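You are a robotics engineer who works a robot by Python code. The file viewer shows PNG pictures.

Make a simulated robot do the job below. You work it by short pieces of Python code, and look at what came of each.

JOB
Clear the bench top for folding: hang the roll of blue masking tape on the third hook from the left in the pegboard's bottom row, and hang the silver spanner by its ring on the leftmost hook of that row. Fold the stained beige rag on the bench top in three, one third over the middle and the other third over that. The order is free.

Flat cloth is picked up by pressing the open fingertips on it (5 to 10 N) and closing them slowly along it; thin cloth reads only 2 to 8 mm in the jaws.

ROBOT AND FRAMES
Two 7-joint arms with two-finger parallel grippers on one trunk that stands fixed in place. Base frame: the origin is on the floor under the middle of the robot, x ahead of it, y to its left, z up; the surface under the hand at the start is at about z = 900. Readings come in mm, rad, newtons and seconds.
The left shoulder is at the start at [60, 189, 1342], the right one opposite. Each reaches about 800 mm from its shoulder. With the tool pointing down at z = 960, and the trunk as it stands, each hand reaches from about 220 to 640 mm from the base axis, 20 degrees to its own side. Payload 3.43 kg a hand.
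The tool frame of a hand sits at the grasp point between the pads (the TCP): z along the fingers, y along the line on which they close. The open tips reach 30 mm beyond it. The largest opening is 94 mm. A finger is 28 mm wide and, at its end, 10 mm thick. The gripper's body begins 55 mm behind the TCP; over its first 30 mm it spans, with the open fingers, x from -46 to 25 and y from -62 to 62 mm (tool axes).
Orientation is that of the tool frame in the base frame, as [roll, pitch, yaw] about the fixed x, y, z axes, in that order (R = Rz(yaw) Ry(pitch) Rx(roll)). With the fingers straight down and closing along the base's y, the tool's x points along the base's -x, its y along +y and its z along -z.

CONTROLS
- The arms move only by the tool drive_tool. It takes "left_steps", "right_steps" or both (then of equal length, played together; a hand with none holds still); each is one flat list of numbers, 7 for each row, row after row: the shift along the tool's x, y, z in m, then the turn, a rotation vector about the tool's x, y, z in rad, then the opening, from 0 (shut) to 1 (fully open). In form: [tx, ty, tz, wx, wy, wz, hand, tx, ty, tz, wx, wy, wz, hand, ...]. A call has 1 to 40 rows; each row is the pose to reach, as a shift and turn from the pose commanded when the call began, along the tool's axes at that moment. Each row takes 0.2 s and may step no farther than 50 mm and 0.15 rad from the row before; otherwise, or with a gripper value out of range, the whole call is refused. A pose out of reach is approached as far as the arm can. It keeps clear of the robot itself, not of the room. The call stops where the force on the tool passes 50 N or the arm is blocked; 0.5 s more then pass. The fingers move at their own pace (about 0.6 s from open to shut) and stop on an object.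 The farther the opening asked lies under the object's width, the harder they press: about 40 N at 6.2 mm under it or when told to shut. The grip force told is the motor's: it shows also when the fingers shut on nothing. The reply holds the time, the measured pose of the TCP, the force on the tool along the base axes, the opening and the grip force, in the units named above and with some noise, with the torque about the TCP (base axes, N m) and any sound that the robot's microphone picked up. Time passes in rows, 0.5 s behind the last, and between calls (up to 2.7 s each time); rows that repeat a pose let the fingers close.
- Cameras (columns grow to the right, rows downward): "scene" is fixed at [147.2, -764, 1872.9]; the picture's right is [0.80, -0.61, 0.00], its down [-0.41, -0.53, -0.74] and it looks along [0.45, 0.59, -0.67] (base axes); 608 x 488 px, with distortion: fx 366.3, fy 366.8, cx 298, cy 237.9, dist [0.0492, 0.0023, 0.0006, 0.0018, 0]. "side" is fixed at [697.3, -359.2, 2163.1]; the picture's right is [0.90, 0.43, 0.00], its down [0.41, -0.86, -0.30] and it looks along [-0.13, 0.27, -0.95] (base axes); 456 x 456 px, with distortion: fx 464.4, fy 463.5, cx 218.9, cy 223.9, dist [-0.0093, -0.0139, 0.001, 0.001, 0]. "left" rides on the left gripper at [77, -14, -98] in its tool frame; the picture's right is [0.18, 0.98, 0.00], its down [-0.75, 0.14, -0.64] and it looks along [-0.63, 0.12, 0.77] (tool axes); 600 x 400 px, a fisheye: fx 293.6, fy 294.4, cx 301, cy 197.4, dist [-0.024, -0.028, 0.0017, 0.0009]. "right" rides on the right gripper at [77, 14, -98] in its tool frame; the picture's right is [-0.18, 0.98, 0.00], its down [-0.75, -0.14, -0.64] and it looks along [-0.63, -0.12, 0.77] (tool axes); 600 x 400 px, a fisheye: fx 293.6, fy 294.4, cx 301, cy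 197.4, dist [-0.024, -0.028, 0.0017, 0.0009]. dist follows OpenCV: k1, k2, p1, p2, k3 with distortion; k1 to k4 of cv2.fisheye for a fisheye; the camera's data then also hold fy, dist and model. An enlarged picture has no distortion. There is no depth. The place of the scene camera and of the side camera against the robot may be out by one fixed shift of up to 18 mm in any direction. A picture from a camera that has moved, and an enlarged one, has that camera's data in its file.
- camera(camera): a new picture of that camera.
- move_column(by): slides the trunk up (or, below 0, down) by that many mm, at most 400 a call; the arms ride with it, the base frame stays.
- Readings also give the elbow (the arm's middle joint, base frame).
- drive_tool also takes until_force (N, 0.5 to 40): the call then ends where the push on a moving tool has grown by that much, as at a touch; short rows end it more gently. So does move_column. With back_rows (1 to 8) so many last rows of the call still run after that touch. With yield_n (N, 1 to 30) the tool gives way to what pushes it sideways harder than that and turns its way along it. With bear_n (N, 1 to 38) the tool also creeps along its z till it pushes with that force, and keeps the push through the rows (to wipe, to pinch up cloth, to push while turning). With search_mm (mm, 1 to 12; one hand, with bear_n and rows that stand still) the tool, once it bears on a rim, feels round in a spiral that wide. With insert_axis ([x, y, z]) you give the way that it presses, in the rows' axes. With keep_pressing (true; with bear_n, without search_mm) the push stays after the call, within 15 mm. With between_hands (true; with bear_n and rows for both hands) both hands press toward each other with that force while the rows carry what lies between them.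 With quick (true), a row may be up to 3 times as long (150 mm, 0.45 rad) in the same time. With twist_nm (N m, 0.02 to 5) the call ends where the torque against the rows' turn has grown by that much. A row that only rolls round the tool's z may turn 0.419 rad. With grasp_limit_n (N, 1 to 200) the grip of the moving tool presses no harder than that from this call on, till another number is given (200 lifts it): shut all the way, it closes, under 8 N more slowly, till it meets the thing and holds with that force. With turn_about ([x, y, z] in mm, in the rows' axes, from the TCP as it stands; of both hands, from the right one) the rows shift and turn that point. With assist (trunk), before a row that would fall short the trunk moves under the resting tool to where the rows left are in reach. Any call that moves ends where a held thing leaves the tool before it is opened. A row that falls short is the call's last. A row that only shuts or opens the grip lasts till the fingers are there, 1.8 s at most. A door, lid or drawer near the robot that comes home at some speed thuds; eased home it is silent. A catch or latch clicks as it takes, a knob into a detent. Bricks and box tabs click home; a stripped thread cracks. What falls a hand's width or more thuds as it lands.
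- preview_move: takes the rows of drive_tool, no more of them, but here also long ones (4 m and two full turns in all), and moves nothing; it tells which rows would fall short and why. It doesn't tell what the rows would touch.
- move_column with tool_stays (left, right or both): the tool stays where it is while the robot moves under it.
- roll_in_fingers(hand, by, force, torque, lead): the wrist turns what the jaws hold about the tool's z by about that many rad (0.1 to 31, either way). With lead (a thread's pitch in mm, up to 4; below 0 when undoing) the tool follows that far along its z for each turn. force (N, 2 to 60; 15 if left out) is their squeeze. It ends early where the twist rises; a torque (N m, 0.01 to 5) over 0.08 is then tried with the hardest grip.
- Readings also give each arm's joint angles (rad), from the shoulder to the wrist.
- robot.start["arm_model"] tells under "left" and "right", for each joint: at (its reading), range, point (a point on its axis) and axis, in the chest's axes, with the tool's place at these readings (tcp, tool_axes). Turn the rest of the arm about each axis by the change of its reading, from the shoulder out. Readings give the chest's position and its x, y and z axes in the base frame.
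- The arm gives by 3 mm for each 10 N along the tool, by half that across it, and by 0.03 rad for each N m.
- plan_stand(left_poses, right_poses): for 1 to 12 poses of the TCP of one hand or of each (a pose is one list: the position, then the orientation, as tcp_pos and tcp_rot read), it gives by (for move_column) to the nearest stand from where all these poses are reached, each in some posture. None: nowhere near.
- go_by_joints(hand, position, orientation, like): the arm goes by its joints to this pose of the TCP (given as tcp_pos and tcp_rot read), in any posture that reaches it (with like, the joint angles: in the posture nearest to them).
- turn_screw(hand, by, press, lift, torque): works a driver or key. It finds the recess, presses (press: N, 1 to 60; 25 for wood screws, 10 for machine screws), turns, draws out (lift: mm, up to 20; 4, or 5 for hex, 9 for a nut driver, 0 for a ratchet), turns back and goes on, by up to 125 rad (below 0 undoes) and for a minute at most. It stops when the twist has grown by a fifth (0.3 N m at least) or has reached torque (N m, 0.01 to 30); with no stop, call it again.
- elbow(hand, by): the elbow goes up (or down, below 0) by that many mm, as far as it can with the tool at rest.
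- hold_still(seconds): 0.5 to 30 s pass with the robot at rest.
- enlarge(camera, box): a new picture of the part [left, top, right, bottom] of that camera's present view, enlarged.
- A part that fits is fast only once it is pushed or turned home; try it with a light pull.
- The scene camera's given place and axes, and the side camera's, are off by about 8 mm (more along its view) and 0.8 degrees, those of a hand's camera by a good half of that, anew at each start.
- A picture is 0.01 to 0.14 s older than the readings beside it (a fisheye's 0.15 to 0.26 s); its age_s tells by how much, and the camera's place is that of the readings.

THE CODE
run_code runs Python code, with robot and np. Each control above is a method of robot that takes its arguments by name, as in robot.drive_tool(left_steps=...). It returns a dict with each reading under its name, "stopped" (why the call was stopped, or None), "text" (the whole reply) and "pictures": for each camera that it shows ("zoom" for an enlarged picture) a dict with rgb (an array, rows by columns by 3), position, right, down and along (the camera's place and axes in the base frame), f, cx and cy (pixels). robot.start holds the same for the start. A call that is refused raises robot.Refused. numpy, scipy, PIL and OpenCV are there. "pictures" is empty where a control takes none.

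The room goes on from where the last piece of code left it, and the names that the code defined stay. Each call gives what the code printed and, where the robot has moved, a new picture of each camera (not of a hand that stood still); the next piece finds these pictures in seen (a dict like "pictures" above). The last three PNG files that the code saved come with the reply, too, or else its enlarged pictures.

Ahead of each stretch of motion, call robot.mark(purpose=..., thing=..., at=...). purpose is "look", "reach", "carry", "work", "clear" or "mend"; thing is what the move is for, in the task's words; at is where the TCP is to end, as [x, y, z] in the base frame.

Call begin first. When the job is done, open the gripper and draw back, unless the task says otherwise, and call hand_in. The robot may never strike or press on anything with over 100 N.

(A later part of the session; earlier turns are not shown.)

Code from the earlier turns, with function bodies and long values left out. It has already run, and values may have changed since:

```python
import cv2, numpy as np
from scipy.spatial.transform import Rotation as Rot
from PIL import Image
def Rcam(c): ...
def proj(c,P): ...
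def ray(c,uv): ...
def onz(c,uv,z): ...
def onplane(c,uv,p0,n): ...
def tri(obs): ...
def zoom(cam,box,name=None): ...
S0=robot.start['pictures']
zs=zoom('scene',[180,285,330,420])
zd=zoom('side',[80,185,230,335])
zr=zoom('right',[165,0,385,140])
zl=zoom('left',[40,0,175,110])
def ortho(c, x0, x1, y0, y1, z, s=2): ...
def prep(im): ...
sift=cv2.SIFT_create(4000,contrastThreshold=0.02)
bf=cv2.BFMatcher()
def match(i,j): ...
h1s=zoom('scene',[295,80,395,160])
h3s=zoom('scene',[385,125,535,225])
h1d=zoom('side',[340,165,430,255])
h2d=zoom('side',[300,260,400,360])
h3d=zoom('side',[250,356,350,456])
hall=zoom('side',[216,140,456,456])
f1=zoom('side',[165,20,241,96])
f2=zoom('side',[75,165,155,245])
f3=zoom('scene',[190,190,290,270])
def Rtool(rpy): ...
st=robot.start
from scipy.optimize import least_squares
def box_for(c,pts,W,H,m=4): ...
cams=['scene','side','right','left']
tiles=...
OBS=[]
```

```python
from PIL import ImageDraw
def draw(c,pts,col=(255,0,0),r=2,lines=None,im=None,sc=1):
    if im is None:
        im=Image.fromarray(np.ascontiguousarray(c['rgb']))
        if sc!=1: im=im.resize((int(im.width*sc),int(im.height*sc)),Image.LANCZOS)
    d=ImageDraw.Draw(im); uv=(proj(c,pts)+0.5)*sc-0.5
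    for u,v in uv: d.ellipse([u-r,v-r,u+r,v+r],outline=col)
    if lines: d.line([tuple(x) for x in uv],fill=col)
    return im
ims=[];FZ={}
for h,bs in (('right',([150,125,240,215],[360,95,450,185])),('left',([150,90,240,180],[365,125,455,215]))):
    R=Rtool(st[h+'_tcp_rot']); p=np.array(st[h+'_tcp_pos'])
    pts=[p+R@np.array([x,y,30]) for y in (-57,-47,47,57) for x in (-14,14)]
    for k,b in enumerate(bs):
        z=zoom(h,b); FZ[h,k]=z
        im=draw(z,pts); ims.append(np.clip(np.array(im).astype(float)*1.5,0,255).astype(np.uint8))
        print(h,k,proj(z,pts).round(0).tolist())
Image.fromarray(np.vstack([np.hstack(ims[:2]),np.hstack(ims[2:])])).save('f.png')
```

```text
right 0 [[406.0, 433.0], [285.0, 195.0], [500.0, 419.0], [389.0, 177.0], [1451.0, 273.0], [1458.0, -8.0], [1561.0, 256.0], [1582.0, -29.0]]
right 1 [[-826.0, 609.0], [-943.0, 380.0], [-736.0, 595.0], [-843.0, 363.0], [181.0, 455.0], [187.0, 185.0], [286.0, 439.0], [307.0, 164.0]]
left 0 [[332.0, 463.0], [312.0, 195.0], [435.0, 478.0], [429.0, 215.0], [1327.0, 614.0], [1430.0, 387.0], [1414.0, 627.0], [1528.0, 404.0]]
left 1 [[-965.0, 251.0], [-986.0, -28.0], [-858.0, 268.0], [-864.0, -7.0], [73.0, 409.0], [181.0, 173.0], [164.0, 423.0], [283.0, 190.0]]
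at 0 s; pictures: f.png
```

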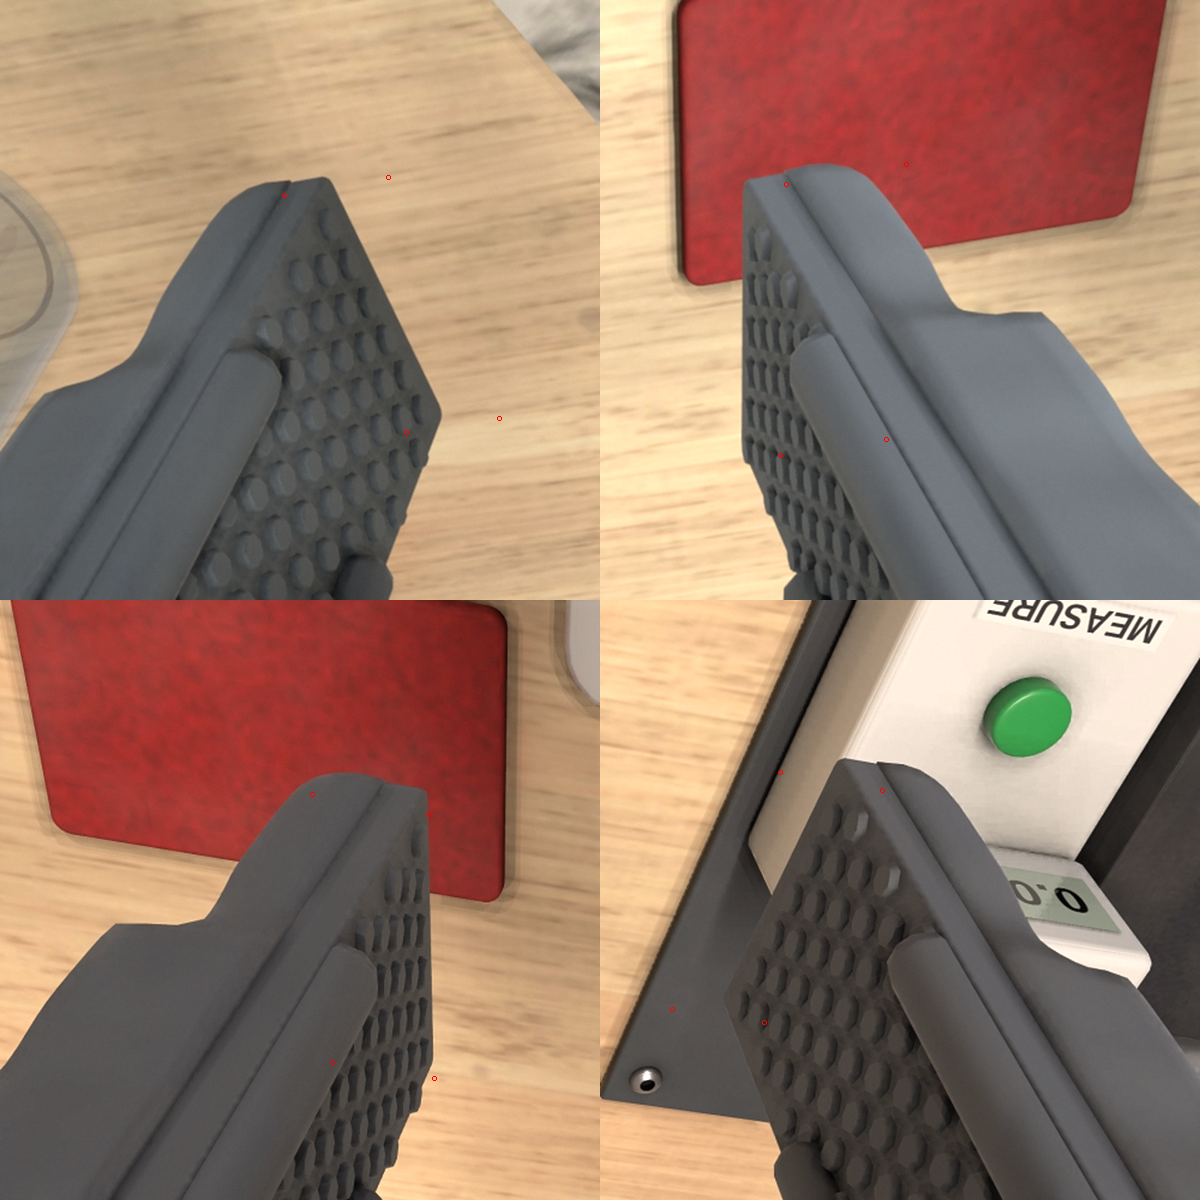

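```python
def corr(c,n,par,Rt=None):
    # par: dict name -> (dp,dr); for hand cameras dp,dr are in camera axes; same for fixed ones
    dp,dr=par[n][:3],par[n][3:]
    R=Rcam(c); u,s,vt=np.linalg.svd(R); R=u@vt
    c2=dict(c); c2['position']=np.asarray(c['position'],float)+R.T@dp
    R2=Rot.from_rotvec(dr).as_matrix()@R
    c2['right'],c2['down'],c2['along']=R2
    return c2
PT={h:(np.array(st[h+'_tcp_pos']),Rtool(st[h+'_tcp_rot'])) for h in('left','right')}
FO=[('right',FZ['right',0],'right',(1,-1),(328,177)),('right',FZ['right',0],'right',(-1,-1),(441,412)),
    ('right',FZ['right',1],'right',(1,1),(145,178)),('right',FZ['right',1],'right',(-1,1),(143,462)),
    ('left',FZ['left',0],'left',(1,-1),(428,191)),('left',FZ['left',0],'left',(-1,-1),(433,465)),
    ('left',FZ['left',1],'left',(1,1),(244,159)),('left',FZ['left',1],'left',(-1,1),(124,398))]
# (camera, picture, hand, tool point, pixel)
FX=[('side',f1,'left',(0,-56,29),(160,433)),('scene',f3,'right',(0,-56,29),(305,446)),('scene',f3,'right',(14,47.5,30),(135,304)),
    ('side',f2,'right',(-14,47.5,30),(355,190)),('side',f2,'right',(-13,-56,29),(207,444))]
HK=[((h1s,(96,170)),(h1d,(124,100))),((h1s,(127,186)),(h1d,(101,156))),((h1s,(427,309)),(h2d,(169,143))),((h3s,(123,195)),(h3d,(125,162))),((h3s,(559,52)),(h3d,(84,368)))]
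pairs={}
for a,b,ua,ub,T in OBS: pairs.setdefault((a,b),[]).append(np.r_[ua,ub])
pairs={k:np.array(v) for k,v in pairs.items()}
def unpack(x): return {n:x[6*i:6*i+6]*np.array([1,1,1,.001,.001,.001]) for i,n in enumerate(cams)}
def res(x,show=False):
    par=unpack(x); zt=x[24]; hw,hg,tz=x[25:28]; r=[]
    C={n:corr(S0[n],n,par) for n in cams}
    for (a,b),v in pairs.items():
        d=(onz(C[a],v[:,:2],zt)-onz(C[b],v[:,2:],zt))[:,:2]; r.append(d.ravel()/2.0)
        if show: print(a,b,np.median(np.abs(d),0))
    for n,z,h,(sx,sy),uv in FO:
        p,R=PT[h]; d=proj(corr(z,n,par),p+R@np.array([sx*hw,sy*hg,tz]))[0]-uv; r.append(d/4)
        if show: print(n,d)
    for n,z,h,q,uv in FX:
        p,R=PT[h]; d=proj(corr(z,n,par),p+R@np.array(q))[0]-uv; r.append(d/4)
        if show: print(n,d)
    for (c1,u1),(c2,u2) in HK:
        X,e=tri([(corr(c1,'scene',par),u1),(corr(c2,'side',par),u2)]); r.append(e/0.5)
        if show: print(X,e)
    for i,n in enumerate(cams):
        s=np.array([10,10,12,10,10,10.]) if i<2 else np.array([3,3,4,5,5,5.])
        r.append(x[6*i:6*i+6]/s)
    r.append([(zt-900)/15,(hw-14)/0.5,(hg-47.5)/1,(tz-30)/0.7])
    return np.concatenate(r)
x0=np.r_[np.zeros(24),900,14,47.5,30]
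sol=least_squares(res,x0,loss='soft_l1',f_scale=1.0)
print(sol.x[:24].reshape(4,6),sol.x[24:]); res(sol.x,True); PAR=unpack(sol.x); ZT=sol.x[24]
print(np.sqrt(np.diag(np.linalg.inv(sol.jac.T@sol.jac))))
```

```text
[[ 5.71 -3.02  0.82 14.7  -4.94 -1.78]
 [-4.32  7.51 -5.52  1.55 -1.86  9.97]
 [ 3.84  1.1  -0.72 -3.16 -5.52 -2.24]
 [-3.51  0.08  4.14  4.93 -4.15 -4.01]] [902.26  13.93  48.3   29.81]
scene side [0.13 0.3 ]
scene right [0.13 0.37]
scene left [0.12 0.32]
side right [0.13 0.27]
side left [0.11 0.28]
right left [0.15 0.28]
right [-3.42 -0.39]
right [0.28 4.53]
right [-0.08  0.79]
right [  0.17 -14.23]
left [0.54 0.51]
left [ 1.99 -0.5 ]
left [-2.48 -1.81]
left [0.53 1.55]
side [ 4.84 -6.93]
scene [ 1.4  -4.22]
scene [3.   1.53]
side [0.24 1.37]
side [ 1.25 -3.37]
[ 792.78    6.87 1438.21] [0.02 0.02]
[ 792.87  -15.39 1438.41] [0.01 0.01]
[ 817.25 -182.17 1437.69] [0.19 0.19]
[ 792.06 -359.62 1439.13] [0.2 0.2]
[ 810.2  -467.81 1565.75] [59.71 59.71]
[1.15 0.97 1.3  0.53 1.04 0.9  1.44 1.07 1.31 0.74 1.06 1.22 0.24 0.5  0.98 0.71 1.04 0.89 0.24 0.47 1.   0.59 0.98 0.9  1.26 0.19 0.36 0.7 ]
at 0 s; pictures: none, as the robot has not moved
```

```python
HK=HK[:4]
sol=least_squares(res,sol.x,loss='soft_l1',f_scale=1.0)
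print(sol.x[:24].reshape(4,6),sol.x[24:]); PAR=unpack(sol.x); ZT=sol.x[24]
def CC(c,n): return corr(c,n,PAR)
def T2(a,ua,b,ub): return tri([(CC(a,'scene'),ua),(CC(b,'side'),ub)])
print('h1 left tip',T2(h1s,(96,170),h1d,(124,100)))
print('h1 right tip',T2(h1s,(127,186),h1d,(101,156)))
print('h1 left bend',T2(h1s,(107,199),h1d,(130,130)))
print('h1 right bend',T2(h1s,(138,218),h1d,(108,188)))
print('h1 left root',T2(h1s,(219,172),h1d,(318,218)))
print('h1 right root',T2(h1s,(250,187),h1d,(298,272)))
print('h2 tip',T2(h1s,(427,309),h2d,(169,143)))
print('h3 tip',T2(h3s,(123,195),h3d,(125,162)))
print('h3 bend',T2(h3s,(126,218),h3d,(134,170)))
print('h3 root',T2(h3s,(207,184),h3d,(334,270)))
print('h3 top',T2(h3s,(217,150),h3d,(357,277)))
sc,sd=CC(S0['scene'],'scene'),CC(S0['side'],'side')
print('shelf back left',T2(h1s,(307,391),hall,(335,167)))
print('shelf front left',T2(h1s,(156,425),hall,(269,137)))
print('bench',onz(sc,[(73,170),(571,445),(253,487),(150,300)],ZT))
big=np.maximum(ortho(sd,150,950,-900,700,ZT,0.8),0); big2=ortho(sc,150,950,-900,700,ZT,0.8)
def grid(im,x1,y1,s,step=100):
    im=Image.fromarray(im); d=ImageDraw.Draw(im)
    for x in np.arange(np.floor(x1/step)*step,x1-im.height/s,-step):
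        d.line([(0,(x1-x)*s),(im.width,(x1-x)*s)],fill=(0,255,255)); d.text((2,(x1-x)*s),str(int(x)),fill=(255,255,0))
    for y in np.arange(np.floor(y1/step)*step,y1-im.width/s,-step):
        d.line([((y1-y)*s,0),((y1-y)*s,im.height)],fill=(0,255,255)); d.text(((y1-y)*s+2,2),str(int(y)),fill=(255,255,0))
    return np.array(im)
Image.fromarray(np.vstack([grid(big,950,700,.8),grid(big2,950,700,.8)])).save('map.png')
```

```text
[[ 5.76 -3.07  0.32 14.81 -5.11 -1.8 ]
 [-3.92  7.14 -5.98  1.99 -1.65  9.86]
 [ 3.85  1.11 -0.67 -3.13 -5.29 -2.23]
 [-3.46  0.07  4.28  4.98 -4.03 -4.05]] [901.95  13.92  48.26  29.78]
h1 left tip (array([ 793.15,    7.03, 1438.16]), array([0.09, 0.09]))
h1 right tip (array([ 793.25,  -15.24, 1438.37]), array([0.08, 0.08]))
h1 left bend (array([ 800.51,    6.31, 1422.32]), array([0.58, 0.58]))
h1 right bend (array([ 801.22,  -15.85, 1420.89]), array([0.81, 0.81]))
h1 left root (array([ 870.14,    6.51, 1416.92]), array([0.25, 0.25]))
h1 right root (array([ 870.53,  -15.02, 1417.02]), array([0., 0.]))
h2 tip (array([ 817.65, -182.09, 1437.63]), array([0.1, 0.1]))
h3 tip (array([ 792.45, -359.66, 1439.07]), array([0.11, 0.11]))
h3 bend (array([ 798.44, -360.74, 1423.06]), array([0.23, 0.23]))
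h3 root (array([ 871.33, -360.42, 1417.28]), array([0.2, 0.2]))
h3 top (array([ 874.  , -359.21, 1437.43]), array([0., 0.]))
shelf back left (array([ 873.91,  -62.72, 1329.17]), array([0.07, 0.07]))
shelf front left (array([ 778.51,  -64.86, 1343.21]), array([3.41, 3.41]))
bench [[ 230.72 1089.84  901.95]
 [ 867.02 -898.46  901.95]
 [ 217.5  -520.04  901.95]
 [ 225.78  121.2   901.95]]
at 0 s; pictures: map.png
```

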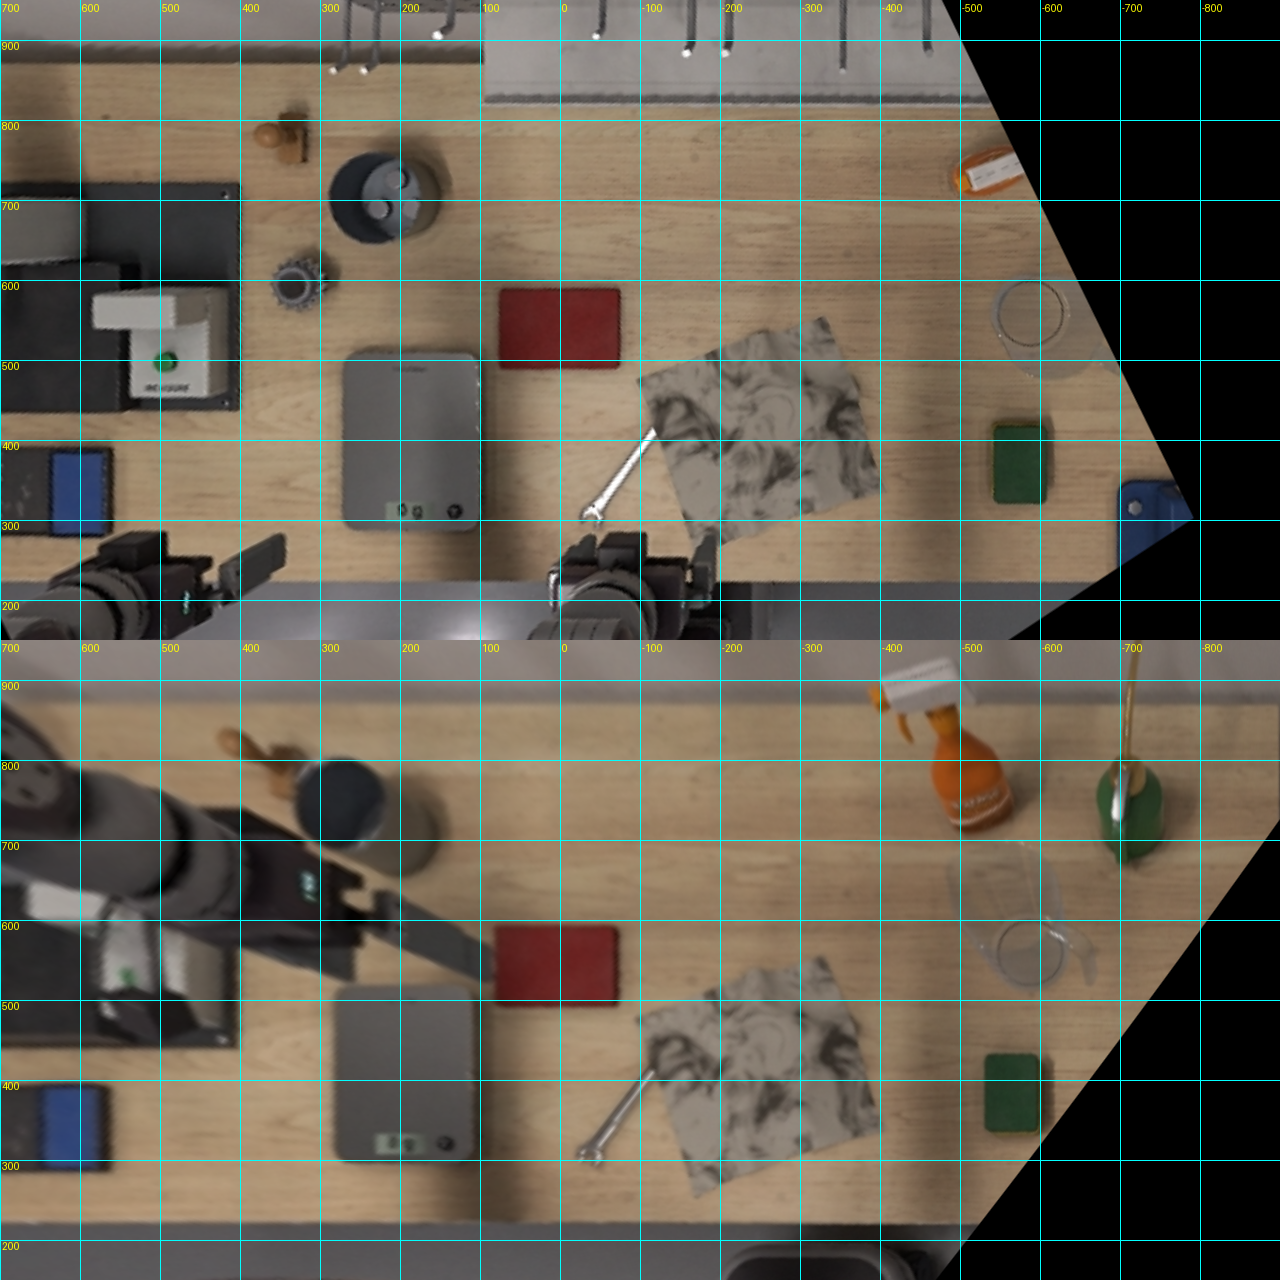

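```python
Z=[CC(zs,'scene'),CC(zd,'side'),CC(zr,'right'),CC(zl,'left')]
x0,x1,y0,y1=235,575,-420,-10
def nrm(o):
    g=cv2.cvtColor(o,cv2.COLOR_RGB2GRAY).astype(np.float32); g=cv2.GaussianBlur(g,(0,0),0.7)
    return g-cv2.GaussianBlur(g,(0,0),4)
def ncc(a,b,s=4):
    f=lambda x: cv2.GaussianBlur(x,(0,0),s)
    return f(a*b)/np.sqrt(f(a*a)*f(b*b)+0.05)
def heightmap(Z,x0,x1,y0,y1,hs,s=1.5,sig=5):
    sc_=[]
    for h in hs:
        N=[nrm(ortho(c,x0,x1,y0,y1,ZT+h,s)) for c in Z]
        sc_.append(sum(ncc(N[i],N[j],sig) for i in range(len(N)) for j in range(i+1,len(N))))
    sc_=np.array(sc_); return hs[sc_.argmax(0)],sc_.max(0)
hs=np.arange(-3,40,1.0)
HM,Q=heightmap(Z[:3],x0,x1,y0,y1,hs)
HM=cv2.medianBlur(HM.astype(np.float32),5)
col=cv2.applyColorMap(np.clip(HM/36*255,0,255).astype(np.uint8),cv2.COLORMAP_TURBO)[...,::-1]
o=ortho(Z[1],x0,x1,y0,y1,ZT+HM,1.5)
Image.fromarray(np.hstack([grid(np.ascontiguousarray(col),x1,y1,1.5,50),grid(o,x1,y1,1.5,50)])).save('hm.png')
for x in (415,): print(HM[int((x1-x)*1.5),::9].round(0))
print(HM[::9,int((y1+262)*1.5)].round(0))
sp1=zoom('side',[120,180,196,256]); sp2=zoom('scene',[180,285,280,365])
ims=[grid(ortho(CC(c,n),280,460,-170,-10,ZT+4,4),460,-10,4,20) for c,n in ((sp1,'side'),(sp2,'scene'))]
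Image.fromarray(np.hstack(ims)).save('sp.png')
Image.fromarray(sp2['rgb']).save('sp2.png')
```

```text
[ 0.  0.  0. -1. -1. -1.  0.  0.  0.  0.  0. -1.  0.  0.  0. -2. -3. -3. 12. 10.  9.  9.  9. 12. 14. 14. 15. 15. 17. 19. 21. 23. 25. 27. 27. 27. 27. 26. 26.
 24. 24. 24. 24. 24. 24. 25. 25. 26. 27. 28. 28. 27. 26. 21. 15. 12.  8.  5.  3.  2.  1.  1.  1.  1.  0.  0.  0. -1.  1.]
[ 0.  0.  0.  0.  0.  1.  3.  4.  9. 13. 17. 19. 20. 22. 24. 26. 27. 27. 27. 26. 26. 26. 24. 24. 24. 24. 24. 24. 25. 25. 25. 26. 27. 27. 27. 26. 24. 19. 17.
 13. 12.  8.  5.  3.  3.  3.  2.  0.  0.  0.  0.  0.  0.  0.  0.  0.  0.]
at 0 s; pictures: hm.png, sp.png, sp2.png
```

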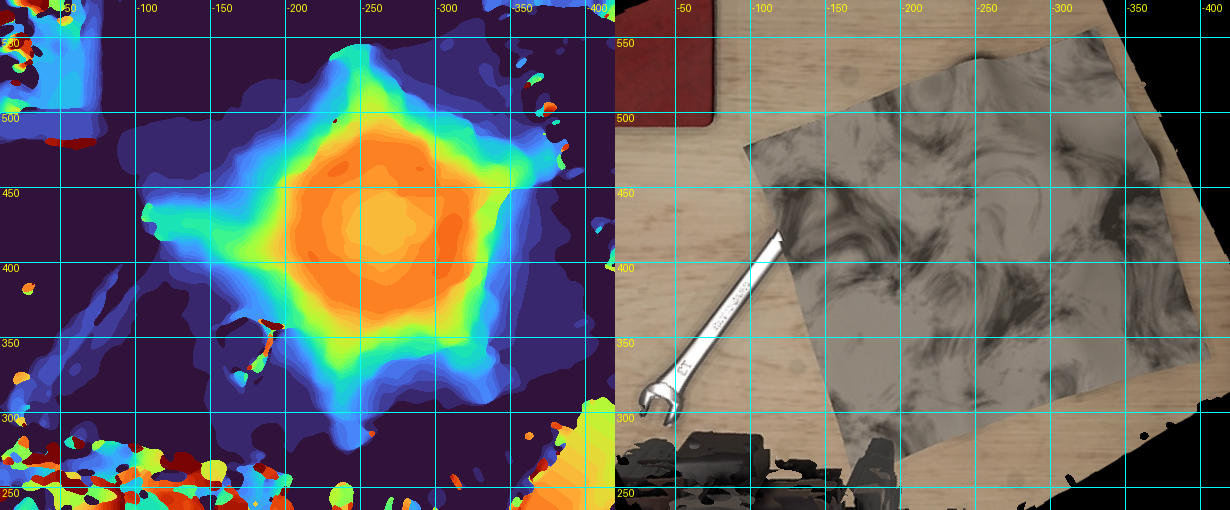

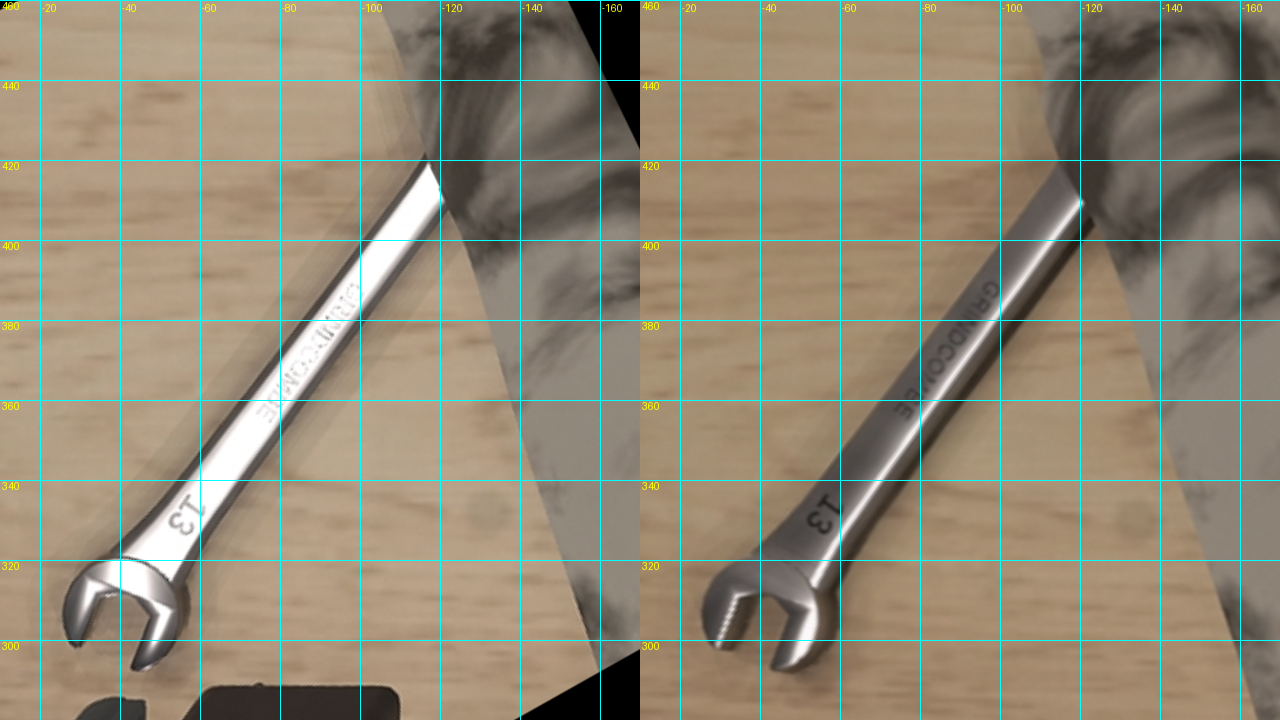

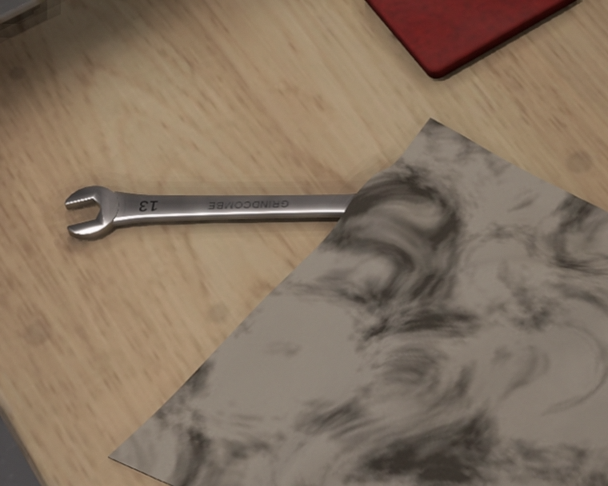

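```python
from scipy.interpolate import CubicSpline, PchipInterpolator
from scipy.spatial.transform import Slerp, RotationSpline
R0=np.diag([-1.,1,-1])
def Rz(d): return Rot.from_euler('z',d,degrees=True).as_matrix()
def Ry(d): return Rot.from_euler('y',d,degrees=True).as_matrix()
def Rx(d): return Rot.from_euler('x',d,degrees=True).as_matrix()
CMD={'left':[np.array([394.,188.9,1308.2]),R0.copy(),1.0],'right':[np.array([393.8,-189.1,1308.9]),R0.copy(),1.0]}
LAST=robot.start
def meas(h,r=None):
    r=r or LAST; return np.array(r[h+'_tcp_pos'],float),Rtool(r[h+'_tcp_rot'])
def sync(h,r=None):
    p,R=meas(h,r); CMD[h][0]=p; CMD[h][1]=R
def plan(wps,v=35,w=0.11,ease=3,n=None):
    # wps: {hand:[(p,R,open_mm or None),...]}, the same count for both hands; gives {hand:[(p,R,o),...]}
    W={}
    for h,l in wps.items():
        cur=CMD[h]; L=[(cur[0],cur[1],cur[2])]
        for p,R,o in l: L.append((np.array(p,float),L[-1][1] if R is None else R,L[-1][2] if o is None else o/94.))
        W[h]=L
    m=len(L); seg=np.zeros(m-1)
    for h,L in W.items():
        for i in range(m-1):
            seg[i]=max(seg[i],np.linalg.norm(L[i+1][0]-L[i][0])/v,Rot.from_matrix(L[i][1].T@L[i+1][1]).magnitude()/w,0.05)
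    s=np.r_[0,np.cumsum(seg)]; ss=np.linspace(0,s[-1],600); F={}
    cost=np.zeros(599)
    for h,L in W.items():
        P=PchipInterpolator(s,np.array([l[0] for l in L]))
        rv=[np.zeros(3)]
        Rb=L[len(L)//2][1]
        rv=np.array([Rot.from_matrix(l[1]@Rb.T).as_rotvec() for l in L]); RV=PchipInterpolator(s,rv)
        O_=PchipInterpolator(s,np.array([l[2] for l in L])); F[h]=(P,RV,O_,Rb)
        Rs=Rot.from_rotvec(RV(ss))
        cost=np.maximum(cost,np.maximum(np.linalg.norm(np.diff(P(ss),axis=0),axis=1)/v,(Rs[:-1].inv()*Rs[1:]).magnitude()/w))
    cc=np.r_[0,np.cumsum(cost+1e-7)]; T=cc[-1]
    N=n or int(np.ceil(T+ease))
    k=np.arange(N)+0.5; e=max(min(ease,N/2),1e-6); sp=np.minimum(1,np.minimum(k/e,(N-k)/e)); u=np.cumsum(sp)/sp.sum()*T
    su=np.interp(u,cc,ss)
    return {h:[(P(x),Rot.from_rotvec(RV(x)).as_matrix()@Rb,float(np.clip(O_(x),0,1))) for x in su] for h,(P,RV,O_,Rb) in F.items()}
def rows(h,poses,base=None):
    p0,Rr=(base or CMD[h])[:2]; out=[]; last=(base or CMD[h])[2]; fin=poses[-1][2]
    for p,R,o in poses:
        # the opening changes only in steps of over 3 mm
        if o==fin or (abs(o-last)*94>3.5 and abs(o-fin)*94>3.5): last=o
        out+=list(Rr.T@(p-p0)/1000)+list(Rot.from_matrix(Rr.T@R).as_rotvec())+[last]
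    return [float(x) for x in out]
def brief(r,hs=('left','right')):
    print('t',r['t'],'stopped:',r['stopped'])
    for h in hs:
        p,R=meas(h,r); print(h,p,'err',p-CMD[h][0],np.degrees(Rot.from_matrix(R@CMD[h][1].T).as_rotvec()),'F',r[h+'_ft_force'],'open',r[h+'_opening'],'grip',r[h+'_finger_force'],'q',r[h+'_joint angles'])
def run(P,show=True,**kw):
    global LAST
    n=len(next(iter(P.values()))); assert n<=40,n
    r=robot.drive_tool(**{h+'_steps':rows(h,l) for h,l in P.items()},**kw); LAST=r
    for h,l in P.items(): CMD[h]=[l[-1][0].copy(),l[-1][1].copy(),l[-1][2]]
    if show: brief(r,P.keys())
    extra=[x for x in r['text'].split('\n') if not any(x.startswith(k) for k in ('t:','left_','right_','chest','trunk'))]
    if extra: print(extra)
    return r
def prev(P):
    r=robot.preview_move(**{h+'_steps':rows(h,l) for h,l in P.items()}); print(len(next(iter(P.values()))),'rows:',r['text']); return r
az=-35.7; u_sp=np.array([np.cos(np.radians(az)),np.sin(np.radians(az)),0])
Gs=np.array([371.0,-86.5,0])-22*u_sp; Rsp=Rz(az)@R0
print(Gs)
P=plan({'left':[((375,60,1110),Rz(az*0.6)@R0,60),((Gs[0],Gs[1],ZT+30+35),Rsp,36)]})
prev(P)
for p,R,o in P['left']: print(p,round(o*94))
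```

```text
[353.13 -73.66   0.  ]
16 rows: every row is in reach
[ 393.65  186.3  1303.28] 93
[ 392.57  178.38 1288.6 ] 91
[ 390.66  164.73 1264.38] 86
[ 388.21  147.64 1235.74] 81
[ 385.59  129.8  1207.57] 77
[ 382.83  111.27 1179.87] 72
[ 379.92   92.07 1152.65] 67
[ 376.89   72.24 1125.89] 63
[ 373.72   51.79 1099.62] 58
[ 370.37   30.54 1074.02] 54
[ 366.81    8.53 1049.09] 50
[ 363.09  -14.18 1024.83] 46
[ 359.21  -37.54 1001.22] 42
[355.87 -57.45 982.01] 38
[353.82 -69.59 970.69] 37
[353.13 -73.66 966.95] 36
at 0 s; pictures: scene, side
```

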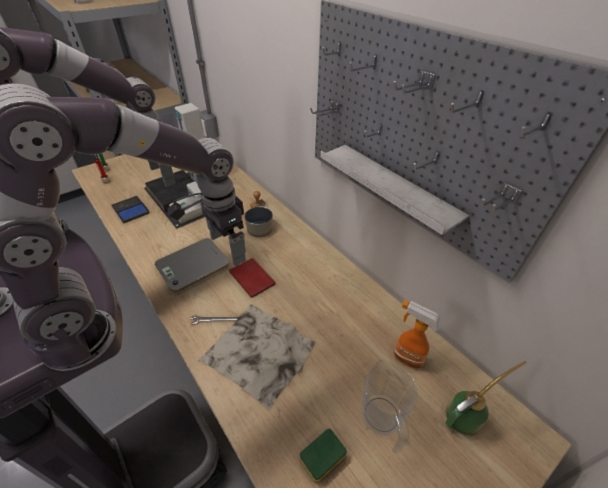

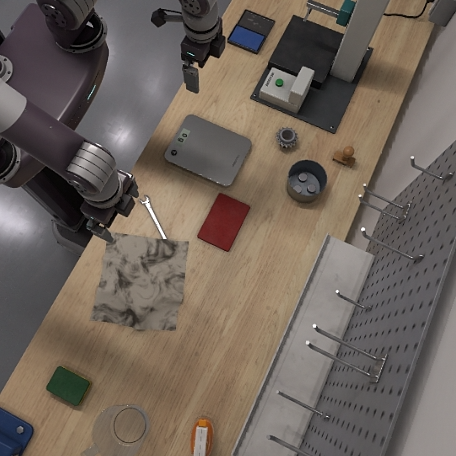

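```python
robot.mark(purpose='reach',thing='silver spanner',at=[float(Gs[0]),float(Gs[1]),float(ZT+31)])
P=plan({'left':[((372,40,1110),Rz(az*0.65)@R0,58),((Gs[0],Gs[1]+2,ZT+30+70),Rsp,38),((Gs[0],Gs[1],ZT+30+20),Rsp,36)]})
r=run(P)
```

```text
t 4.6 stopped: None
left [351.9 -72.2 952.8] err [-1.23  1.46  0.85] [ 0.23 -0.03  0.2 ] F [1.0, 0.7, 0.0] open 36.2 grip 0.0 q [-0.735, 1.094, 0.255, 1.593, -0.019, 0.199, 0.133]
["left joints allow a turn about the tool's z of: [3.142, -2.793]"]
at 5 s; pictures: scene, left, side
```

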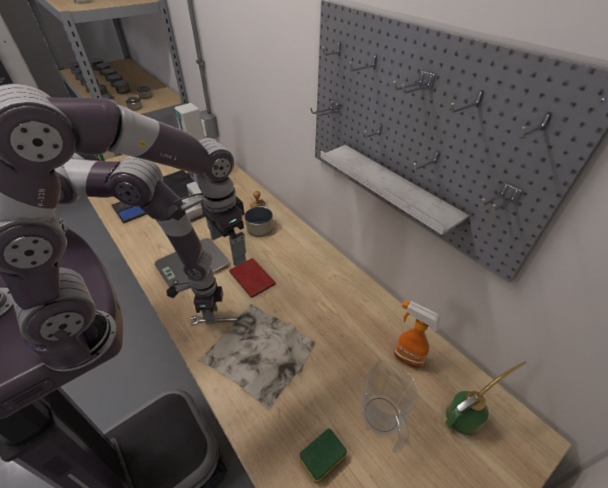

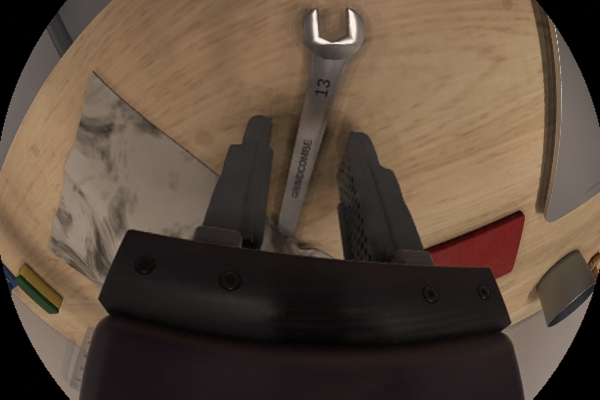

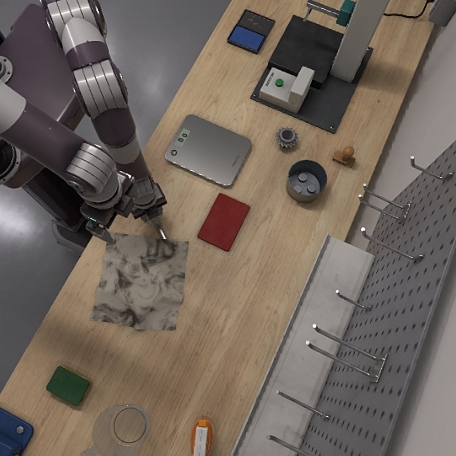

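```python
zl1=zoom('left',[225,0,405,260]); c=CC(zl1,'left')
p,R=meas('left')
pts=[p*[1,1,0]+R@np.array([x,0,0])+[0,0,ZT+4] for x in range(-80,71,10)]
im=draw(c,pts); im=draw(c,[p+R@np.array([x,y,30]) for x in(-14,14) for y in (-19.3,19.3)],col=(0,255,0),im=im)
o=grid(ortho(c,280,460,-170,-10,ZT+4,4),460,-10,4,20)
im.save('a.png'); Image.fromarray(o).save('b.png')
zz=zoom('scene',[175,270,265,350]); Image.fromarray(zz['rgb']).save('c.png')
```

```text
at 5 s; pictures: a.png, b.png, c.png
```

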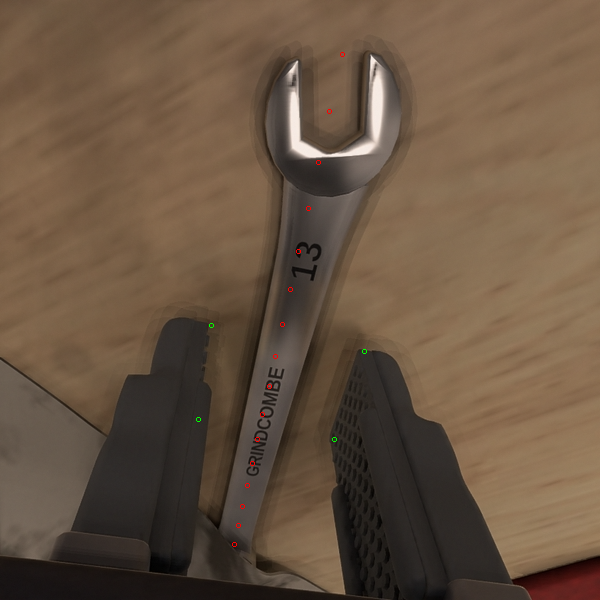

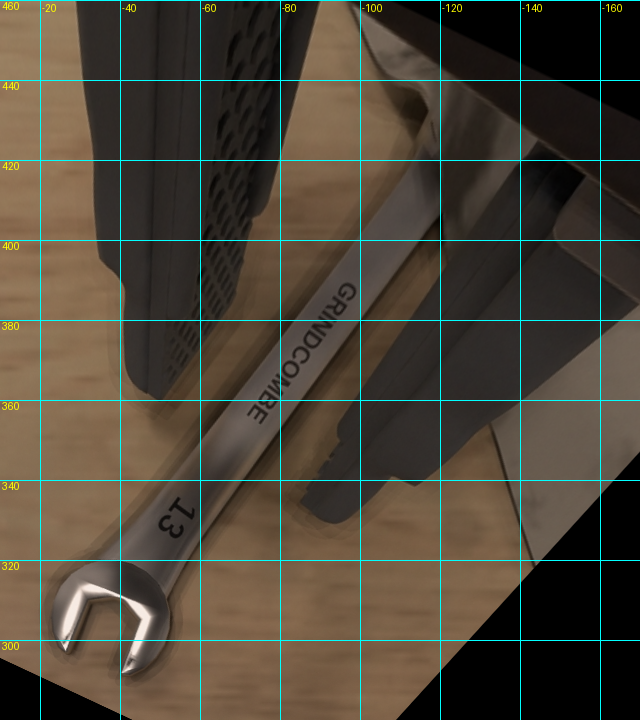

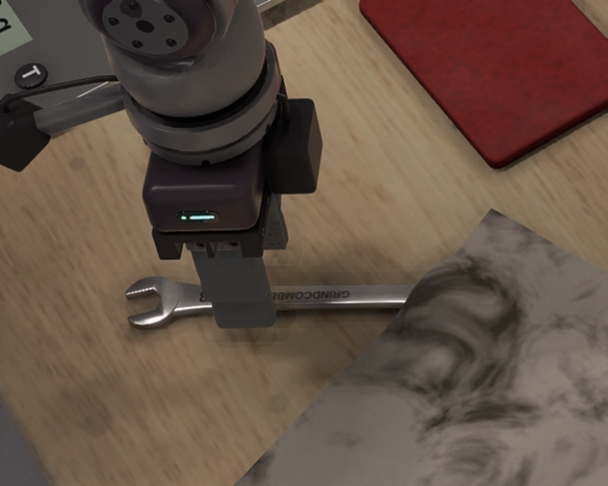

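```python
p0,R,o=CMD['left']
lat=np.array([0.584,0.812,0])*0.7
P={'left':[(p0+lat*min(1,(i+1)/3)+[0,0,-d],R,o) for i,d in enumerate([5,10,14,16.5,18.5,20.5,22.5,24.5])]}
r=run(P,until_force=2.5)
print(r['text'])
```

```text
t 6.7 stopped: stopped in row 8 (left hand): the force on the tool changed by as much as was asked; the commanded pose now lies on the row's line, as far along as the tool got
left [352.3 -72.8 930.2] err [-1.24  0.29  2.75] [ 0.23 -0.03  0.2 ] F [0.0, -0.7, 0.8] open 36.2 grip 0.0 q [-0.733, 1.161, 0.258, 1.539, -0.021, 0.185, 0.133]
["left joints allow a turn about the tool's z of: [3.142, -2.793]", "stopped in row 8 (left hand): the force on the tool changed by as much as was asked; the commanded pose now lies on the row's line, as far along as the tool got"]
t: 6.7
left_tcp_pos: [352.3, -72.8, 930.2]
left_tcp_rot: [3.138, -0.002, 2.522]
left_ft_force: [0.0, -0.7, 0.8]
left_moment: [0.05, 0.01, 0.0]
left_opening: 36.2
left_finger_force: 0.0
left_joint angles: [-0.733, 1.161, 0.258, 1.539, -0.021, 0.185, 0.133]
left_elbow: [291.6, -18.4, 1396.5]
right_tcp_pos: [394.8, -190.1, 1307.6]
right_tcp_rot: [3.141, -0.002, 3.141]
right_ft_force: [-0.8, 0.3, -0.2]
right_moment: [0.04, 0.03, 0.02]
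right_opening: 94.0
right_finger_force: 0.1
right_joint angles: [0.0, 0.127, 0.127, 1.943, 0.0, 0.944, 0.0]
right_elbow: [153.9, -186.7, 1643.8]
left joints allow a turn about the tool's z of: [3.142, -2.793]
trunk travel left (down, up): [-914.0, 76.0]
chest position: [1.0, -2.0, 1341.8]
chest axes: [[1.0, 0.0, -0.0015], [0.0, 1.0, 0.0011], [0.0015, -0.0011, 1.0]]
stopped in row 8 (left hand): the force on the tool changed by as much as was asked; the commanded pose now lies on the row's line, as far along as the tool got
at 7 s; pictures: scene, left, side
```

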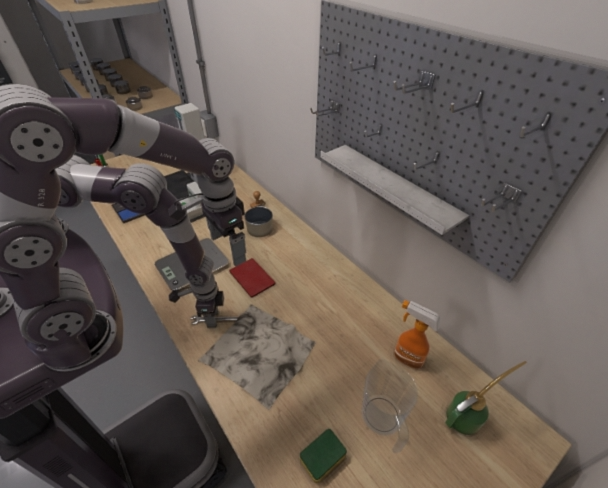

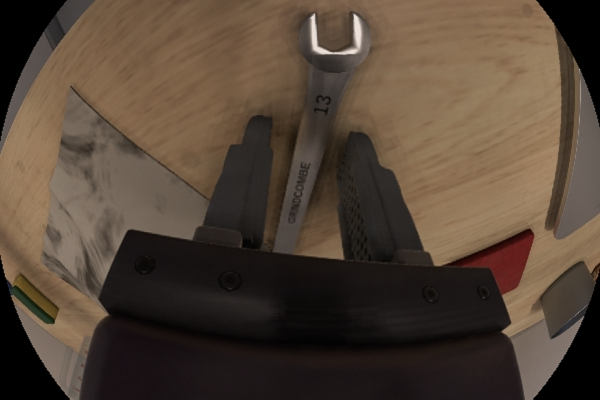

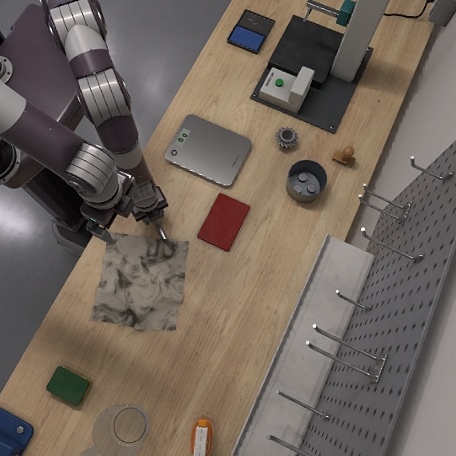

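```python
CMD['left'][0][2]=929.6
p0,R,o=CMD['left']; p1=p0+[0,0,0.6]
r=run({'left':[(p1,R,20/94),(p1,R,12/94),(p1,R,0.0),(p1,R,0.0)]})
if 7<r['left_opening']<16:
    robot.mark(purpose='carry',thing='silver spanner',at=[730.,7.,1390.])
    P=plan({'left':[(p1-22*u_sp+[0,0,4],None,None),(p1-42*u_sp+[0,0,16],None,None),(p1-45*u_sp+[5,15,60],None,None)]},v=14,ease=2)
    r=run(P)
    za=zoom('scene',[150,245,250,335]); zb=zoom('side',[110,150,200,240])
```

```text
t 8.2 stopped: None
left [352.1 -73.2 930.6] err [-1.44 -0.11  0.4 ] [ 0.28 -0.06  0.2 ] F [0.3, 0.1, -0.7] open 13.4 grip 39.8 q [-0.735, 1.159, 0.258, 1.538, -0.023, 0.187, 0.136]
["left joints allow a turn about the tool's z of: [3.142, -2.793]"]
t 10.4 stopped: None
left [321.5 -32.  990.9] err [-0.5  -0.17  0.7 ] [ 0.23 -0.03  0.2 ] F [0.2, 0.1, -0.4] open 13.4 grip 40.6 q [-0.705, 0.887, 0.339, 1.834, -0.051, 0.084, 0.134]
["left joints allow a turn about the tool's z of: [3.142, -2.967]"]
at 10 s; pictures: scene, left, side, 078_zoom.png, 079_zoom.png
```

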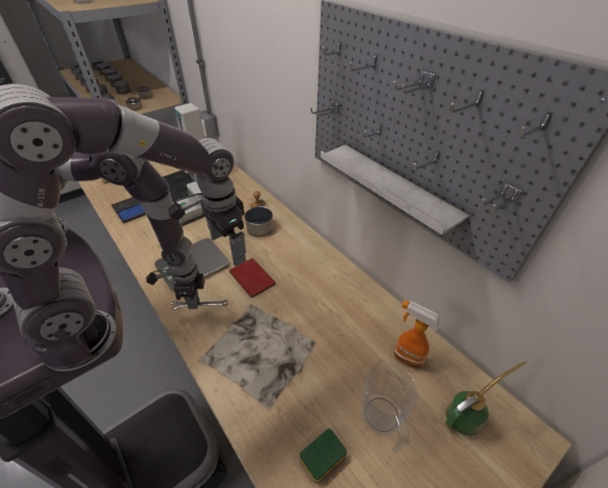

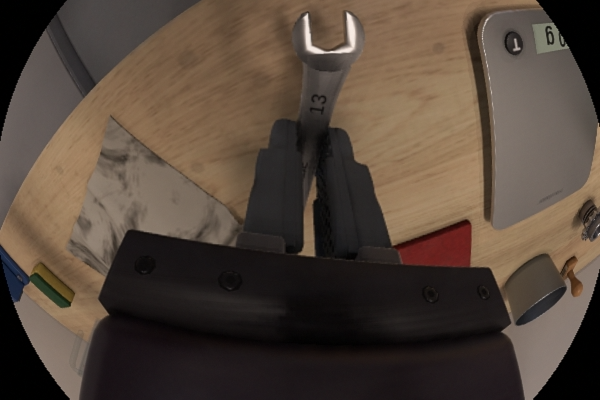

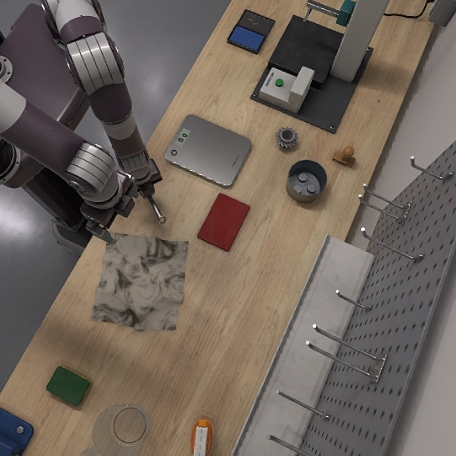

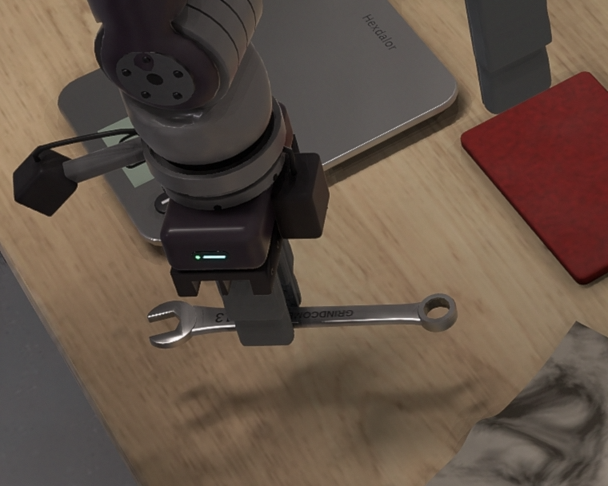

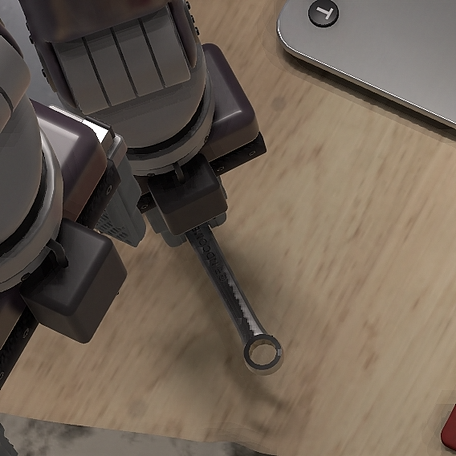

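```python
za=zoom('scene',[207,284,237,308]); 
```

```text
at 10 s; pictures: 081_zoom.png
```

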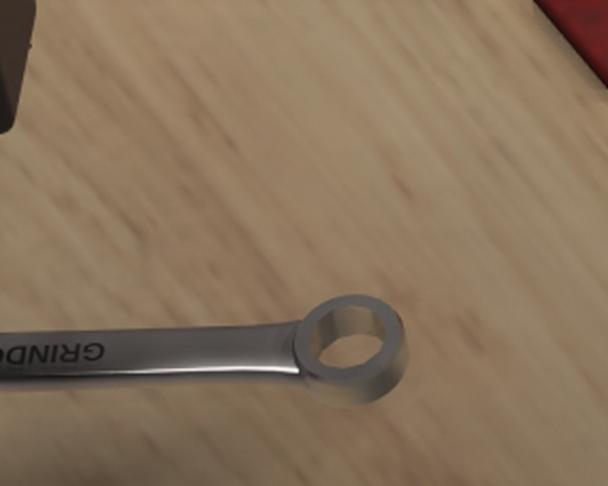

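```python
za=zoom('scene',[207,290,242,318]); zb=zoom('side',[148,204,176,232])
print(za['f'],zb['f'])
```

```text
5792.8 7058.8
at 10 s; pictures: 082_zoom.png, 083_zoom.png
```

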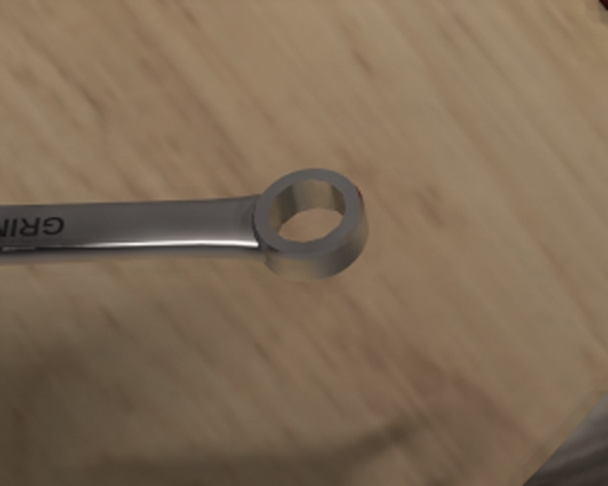

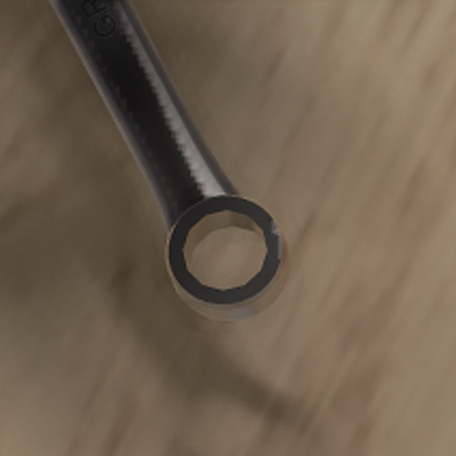

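```python
X,e=T2(za,(308,211),zb,(224,250)); p,R=meas('left'); print(X,e,'tool',R.T@(X-p), 'cmd',CMD['left'][1].T@(X-CMD['left'][0]))
def circ(C,n,r,N=48):
    n=np.array(n,float); n/=np.linalg.norm(n); a=np.cross(n,[0.3,0.5,0.81]); a/=np.linalg.norm(a); b=np.cross(n,a)
    t=np.linspace(0,2*np.pi,N); return C+r*(np.outer(np.cos(t),a)+np.outer(np.sin(t),b))
ims=[]
for tilt in (0,15):
    n=R@np.array([-np.sin(np.radians(tilt)),0,np.cos(np.radians(tilt))])
    row=[]
    for z,nm in((za,'scene'),(zb,'side')):
        c=CC(z,nm); im=draw(c,circ(X,n,10.4),r=0.5); im=draw(c,circ(X,n,7.0),r=0.5,im=im); im=draw(c,circ(X+8.5*n,n,10.4),r=0.5,col=(0,255,0),im=im)
        u,v=proj(c,X)[0]; row.append(np.array(im.crop((int(u)-100,int(v)-100,int(u)+100,int(v)+100)).resize((500,500),Image.LANCZOS)))
    ims.append(np.hstack(row))
Image.fromarray(np.vstack(ims)).save('a.png')
hs1=zoom('scene',[304,98,334,122]); hd1=zoom('side',[355,178,385,208])
Image.fromarray(hs1['rgb']).save('b.png'); Image.fromarray(hd1['rgb']).save('c.png')
```

```text
[396.   -87.47 971.42] [0.04 0.04] tool [-92.9   -1.96  19.29] cmd [-92.56  -2.    18.78]
at 10 s; pictures: a.png, b.png, c.png
```

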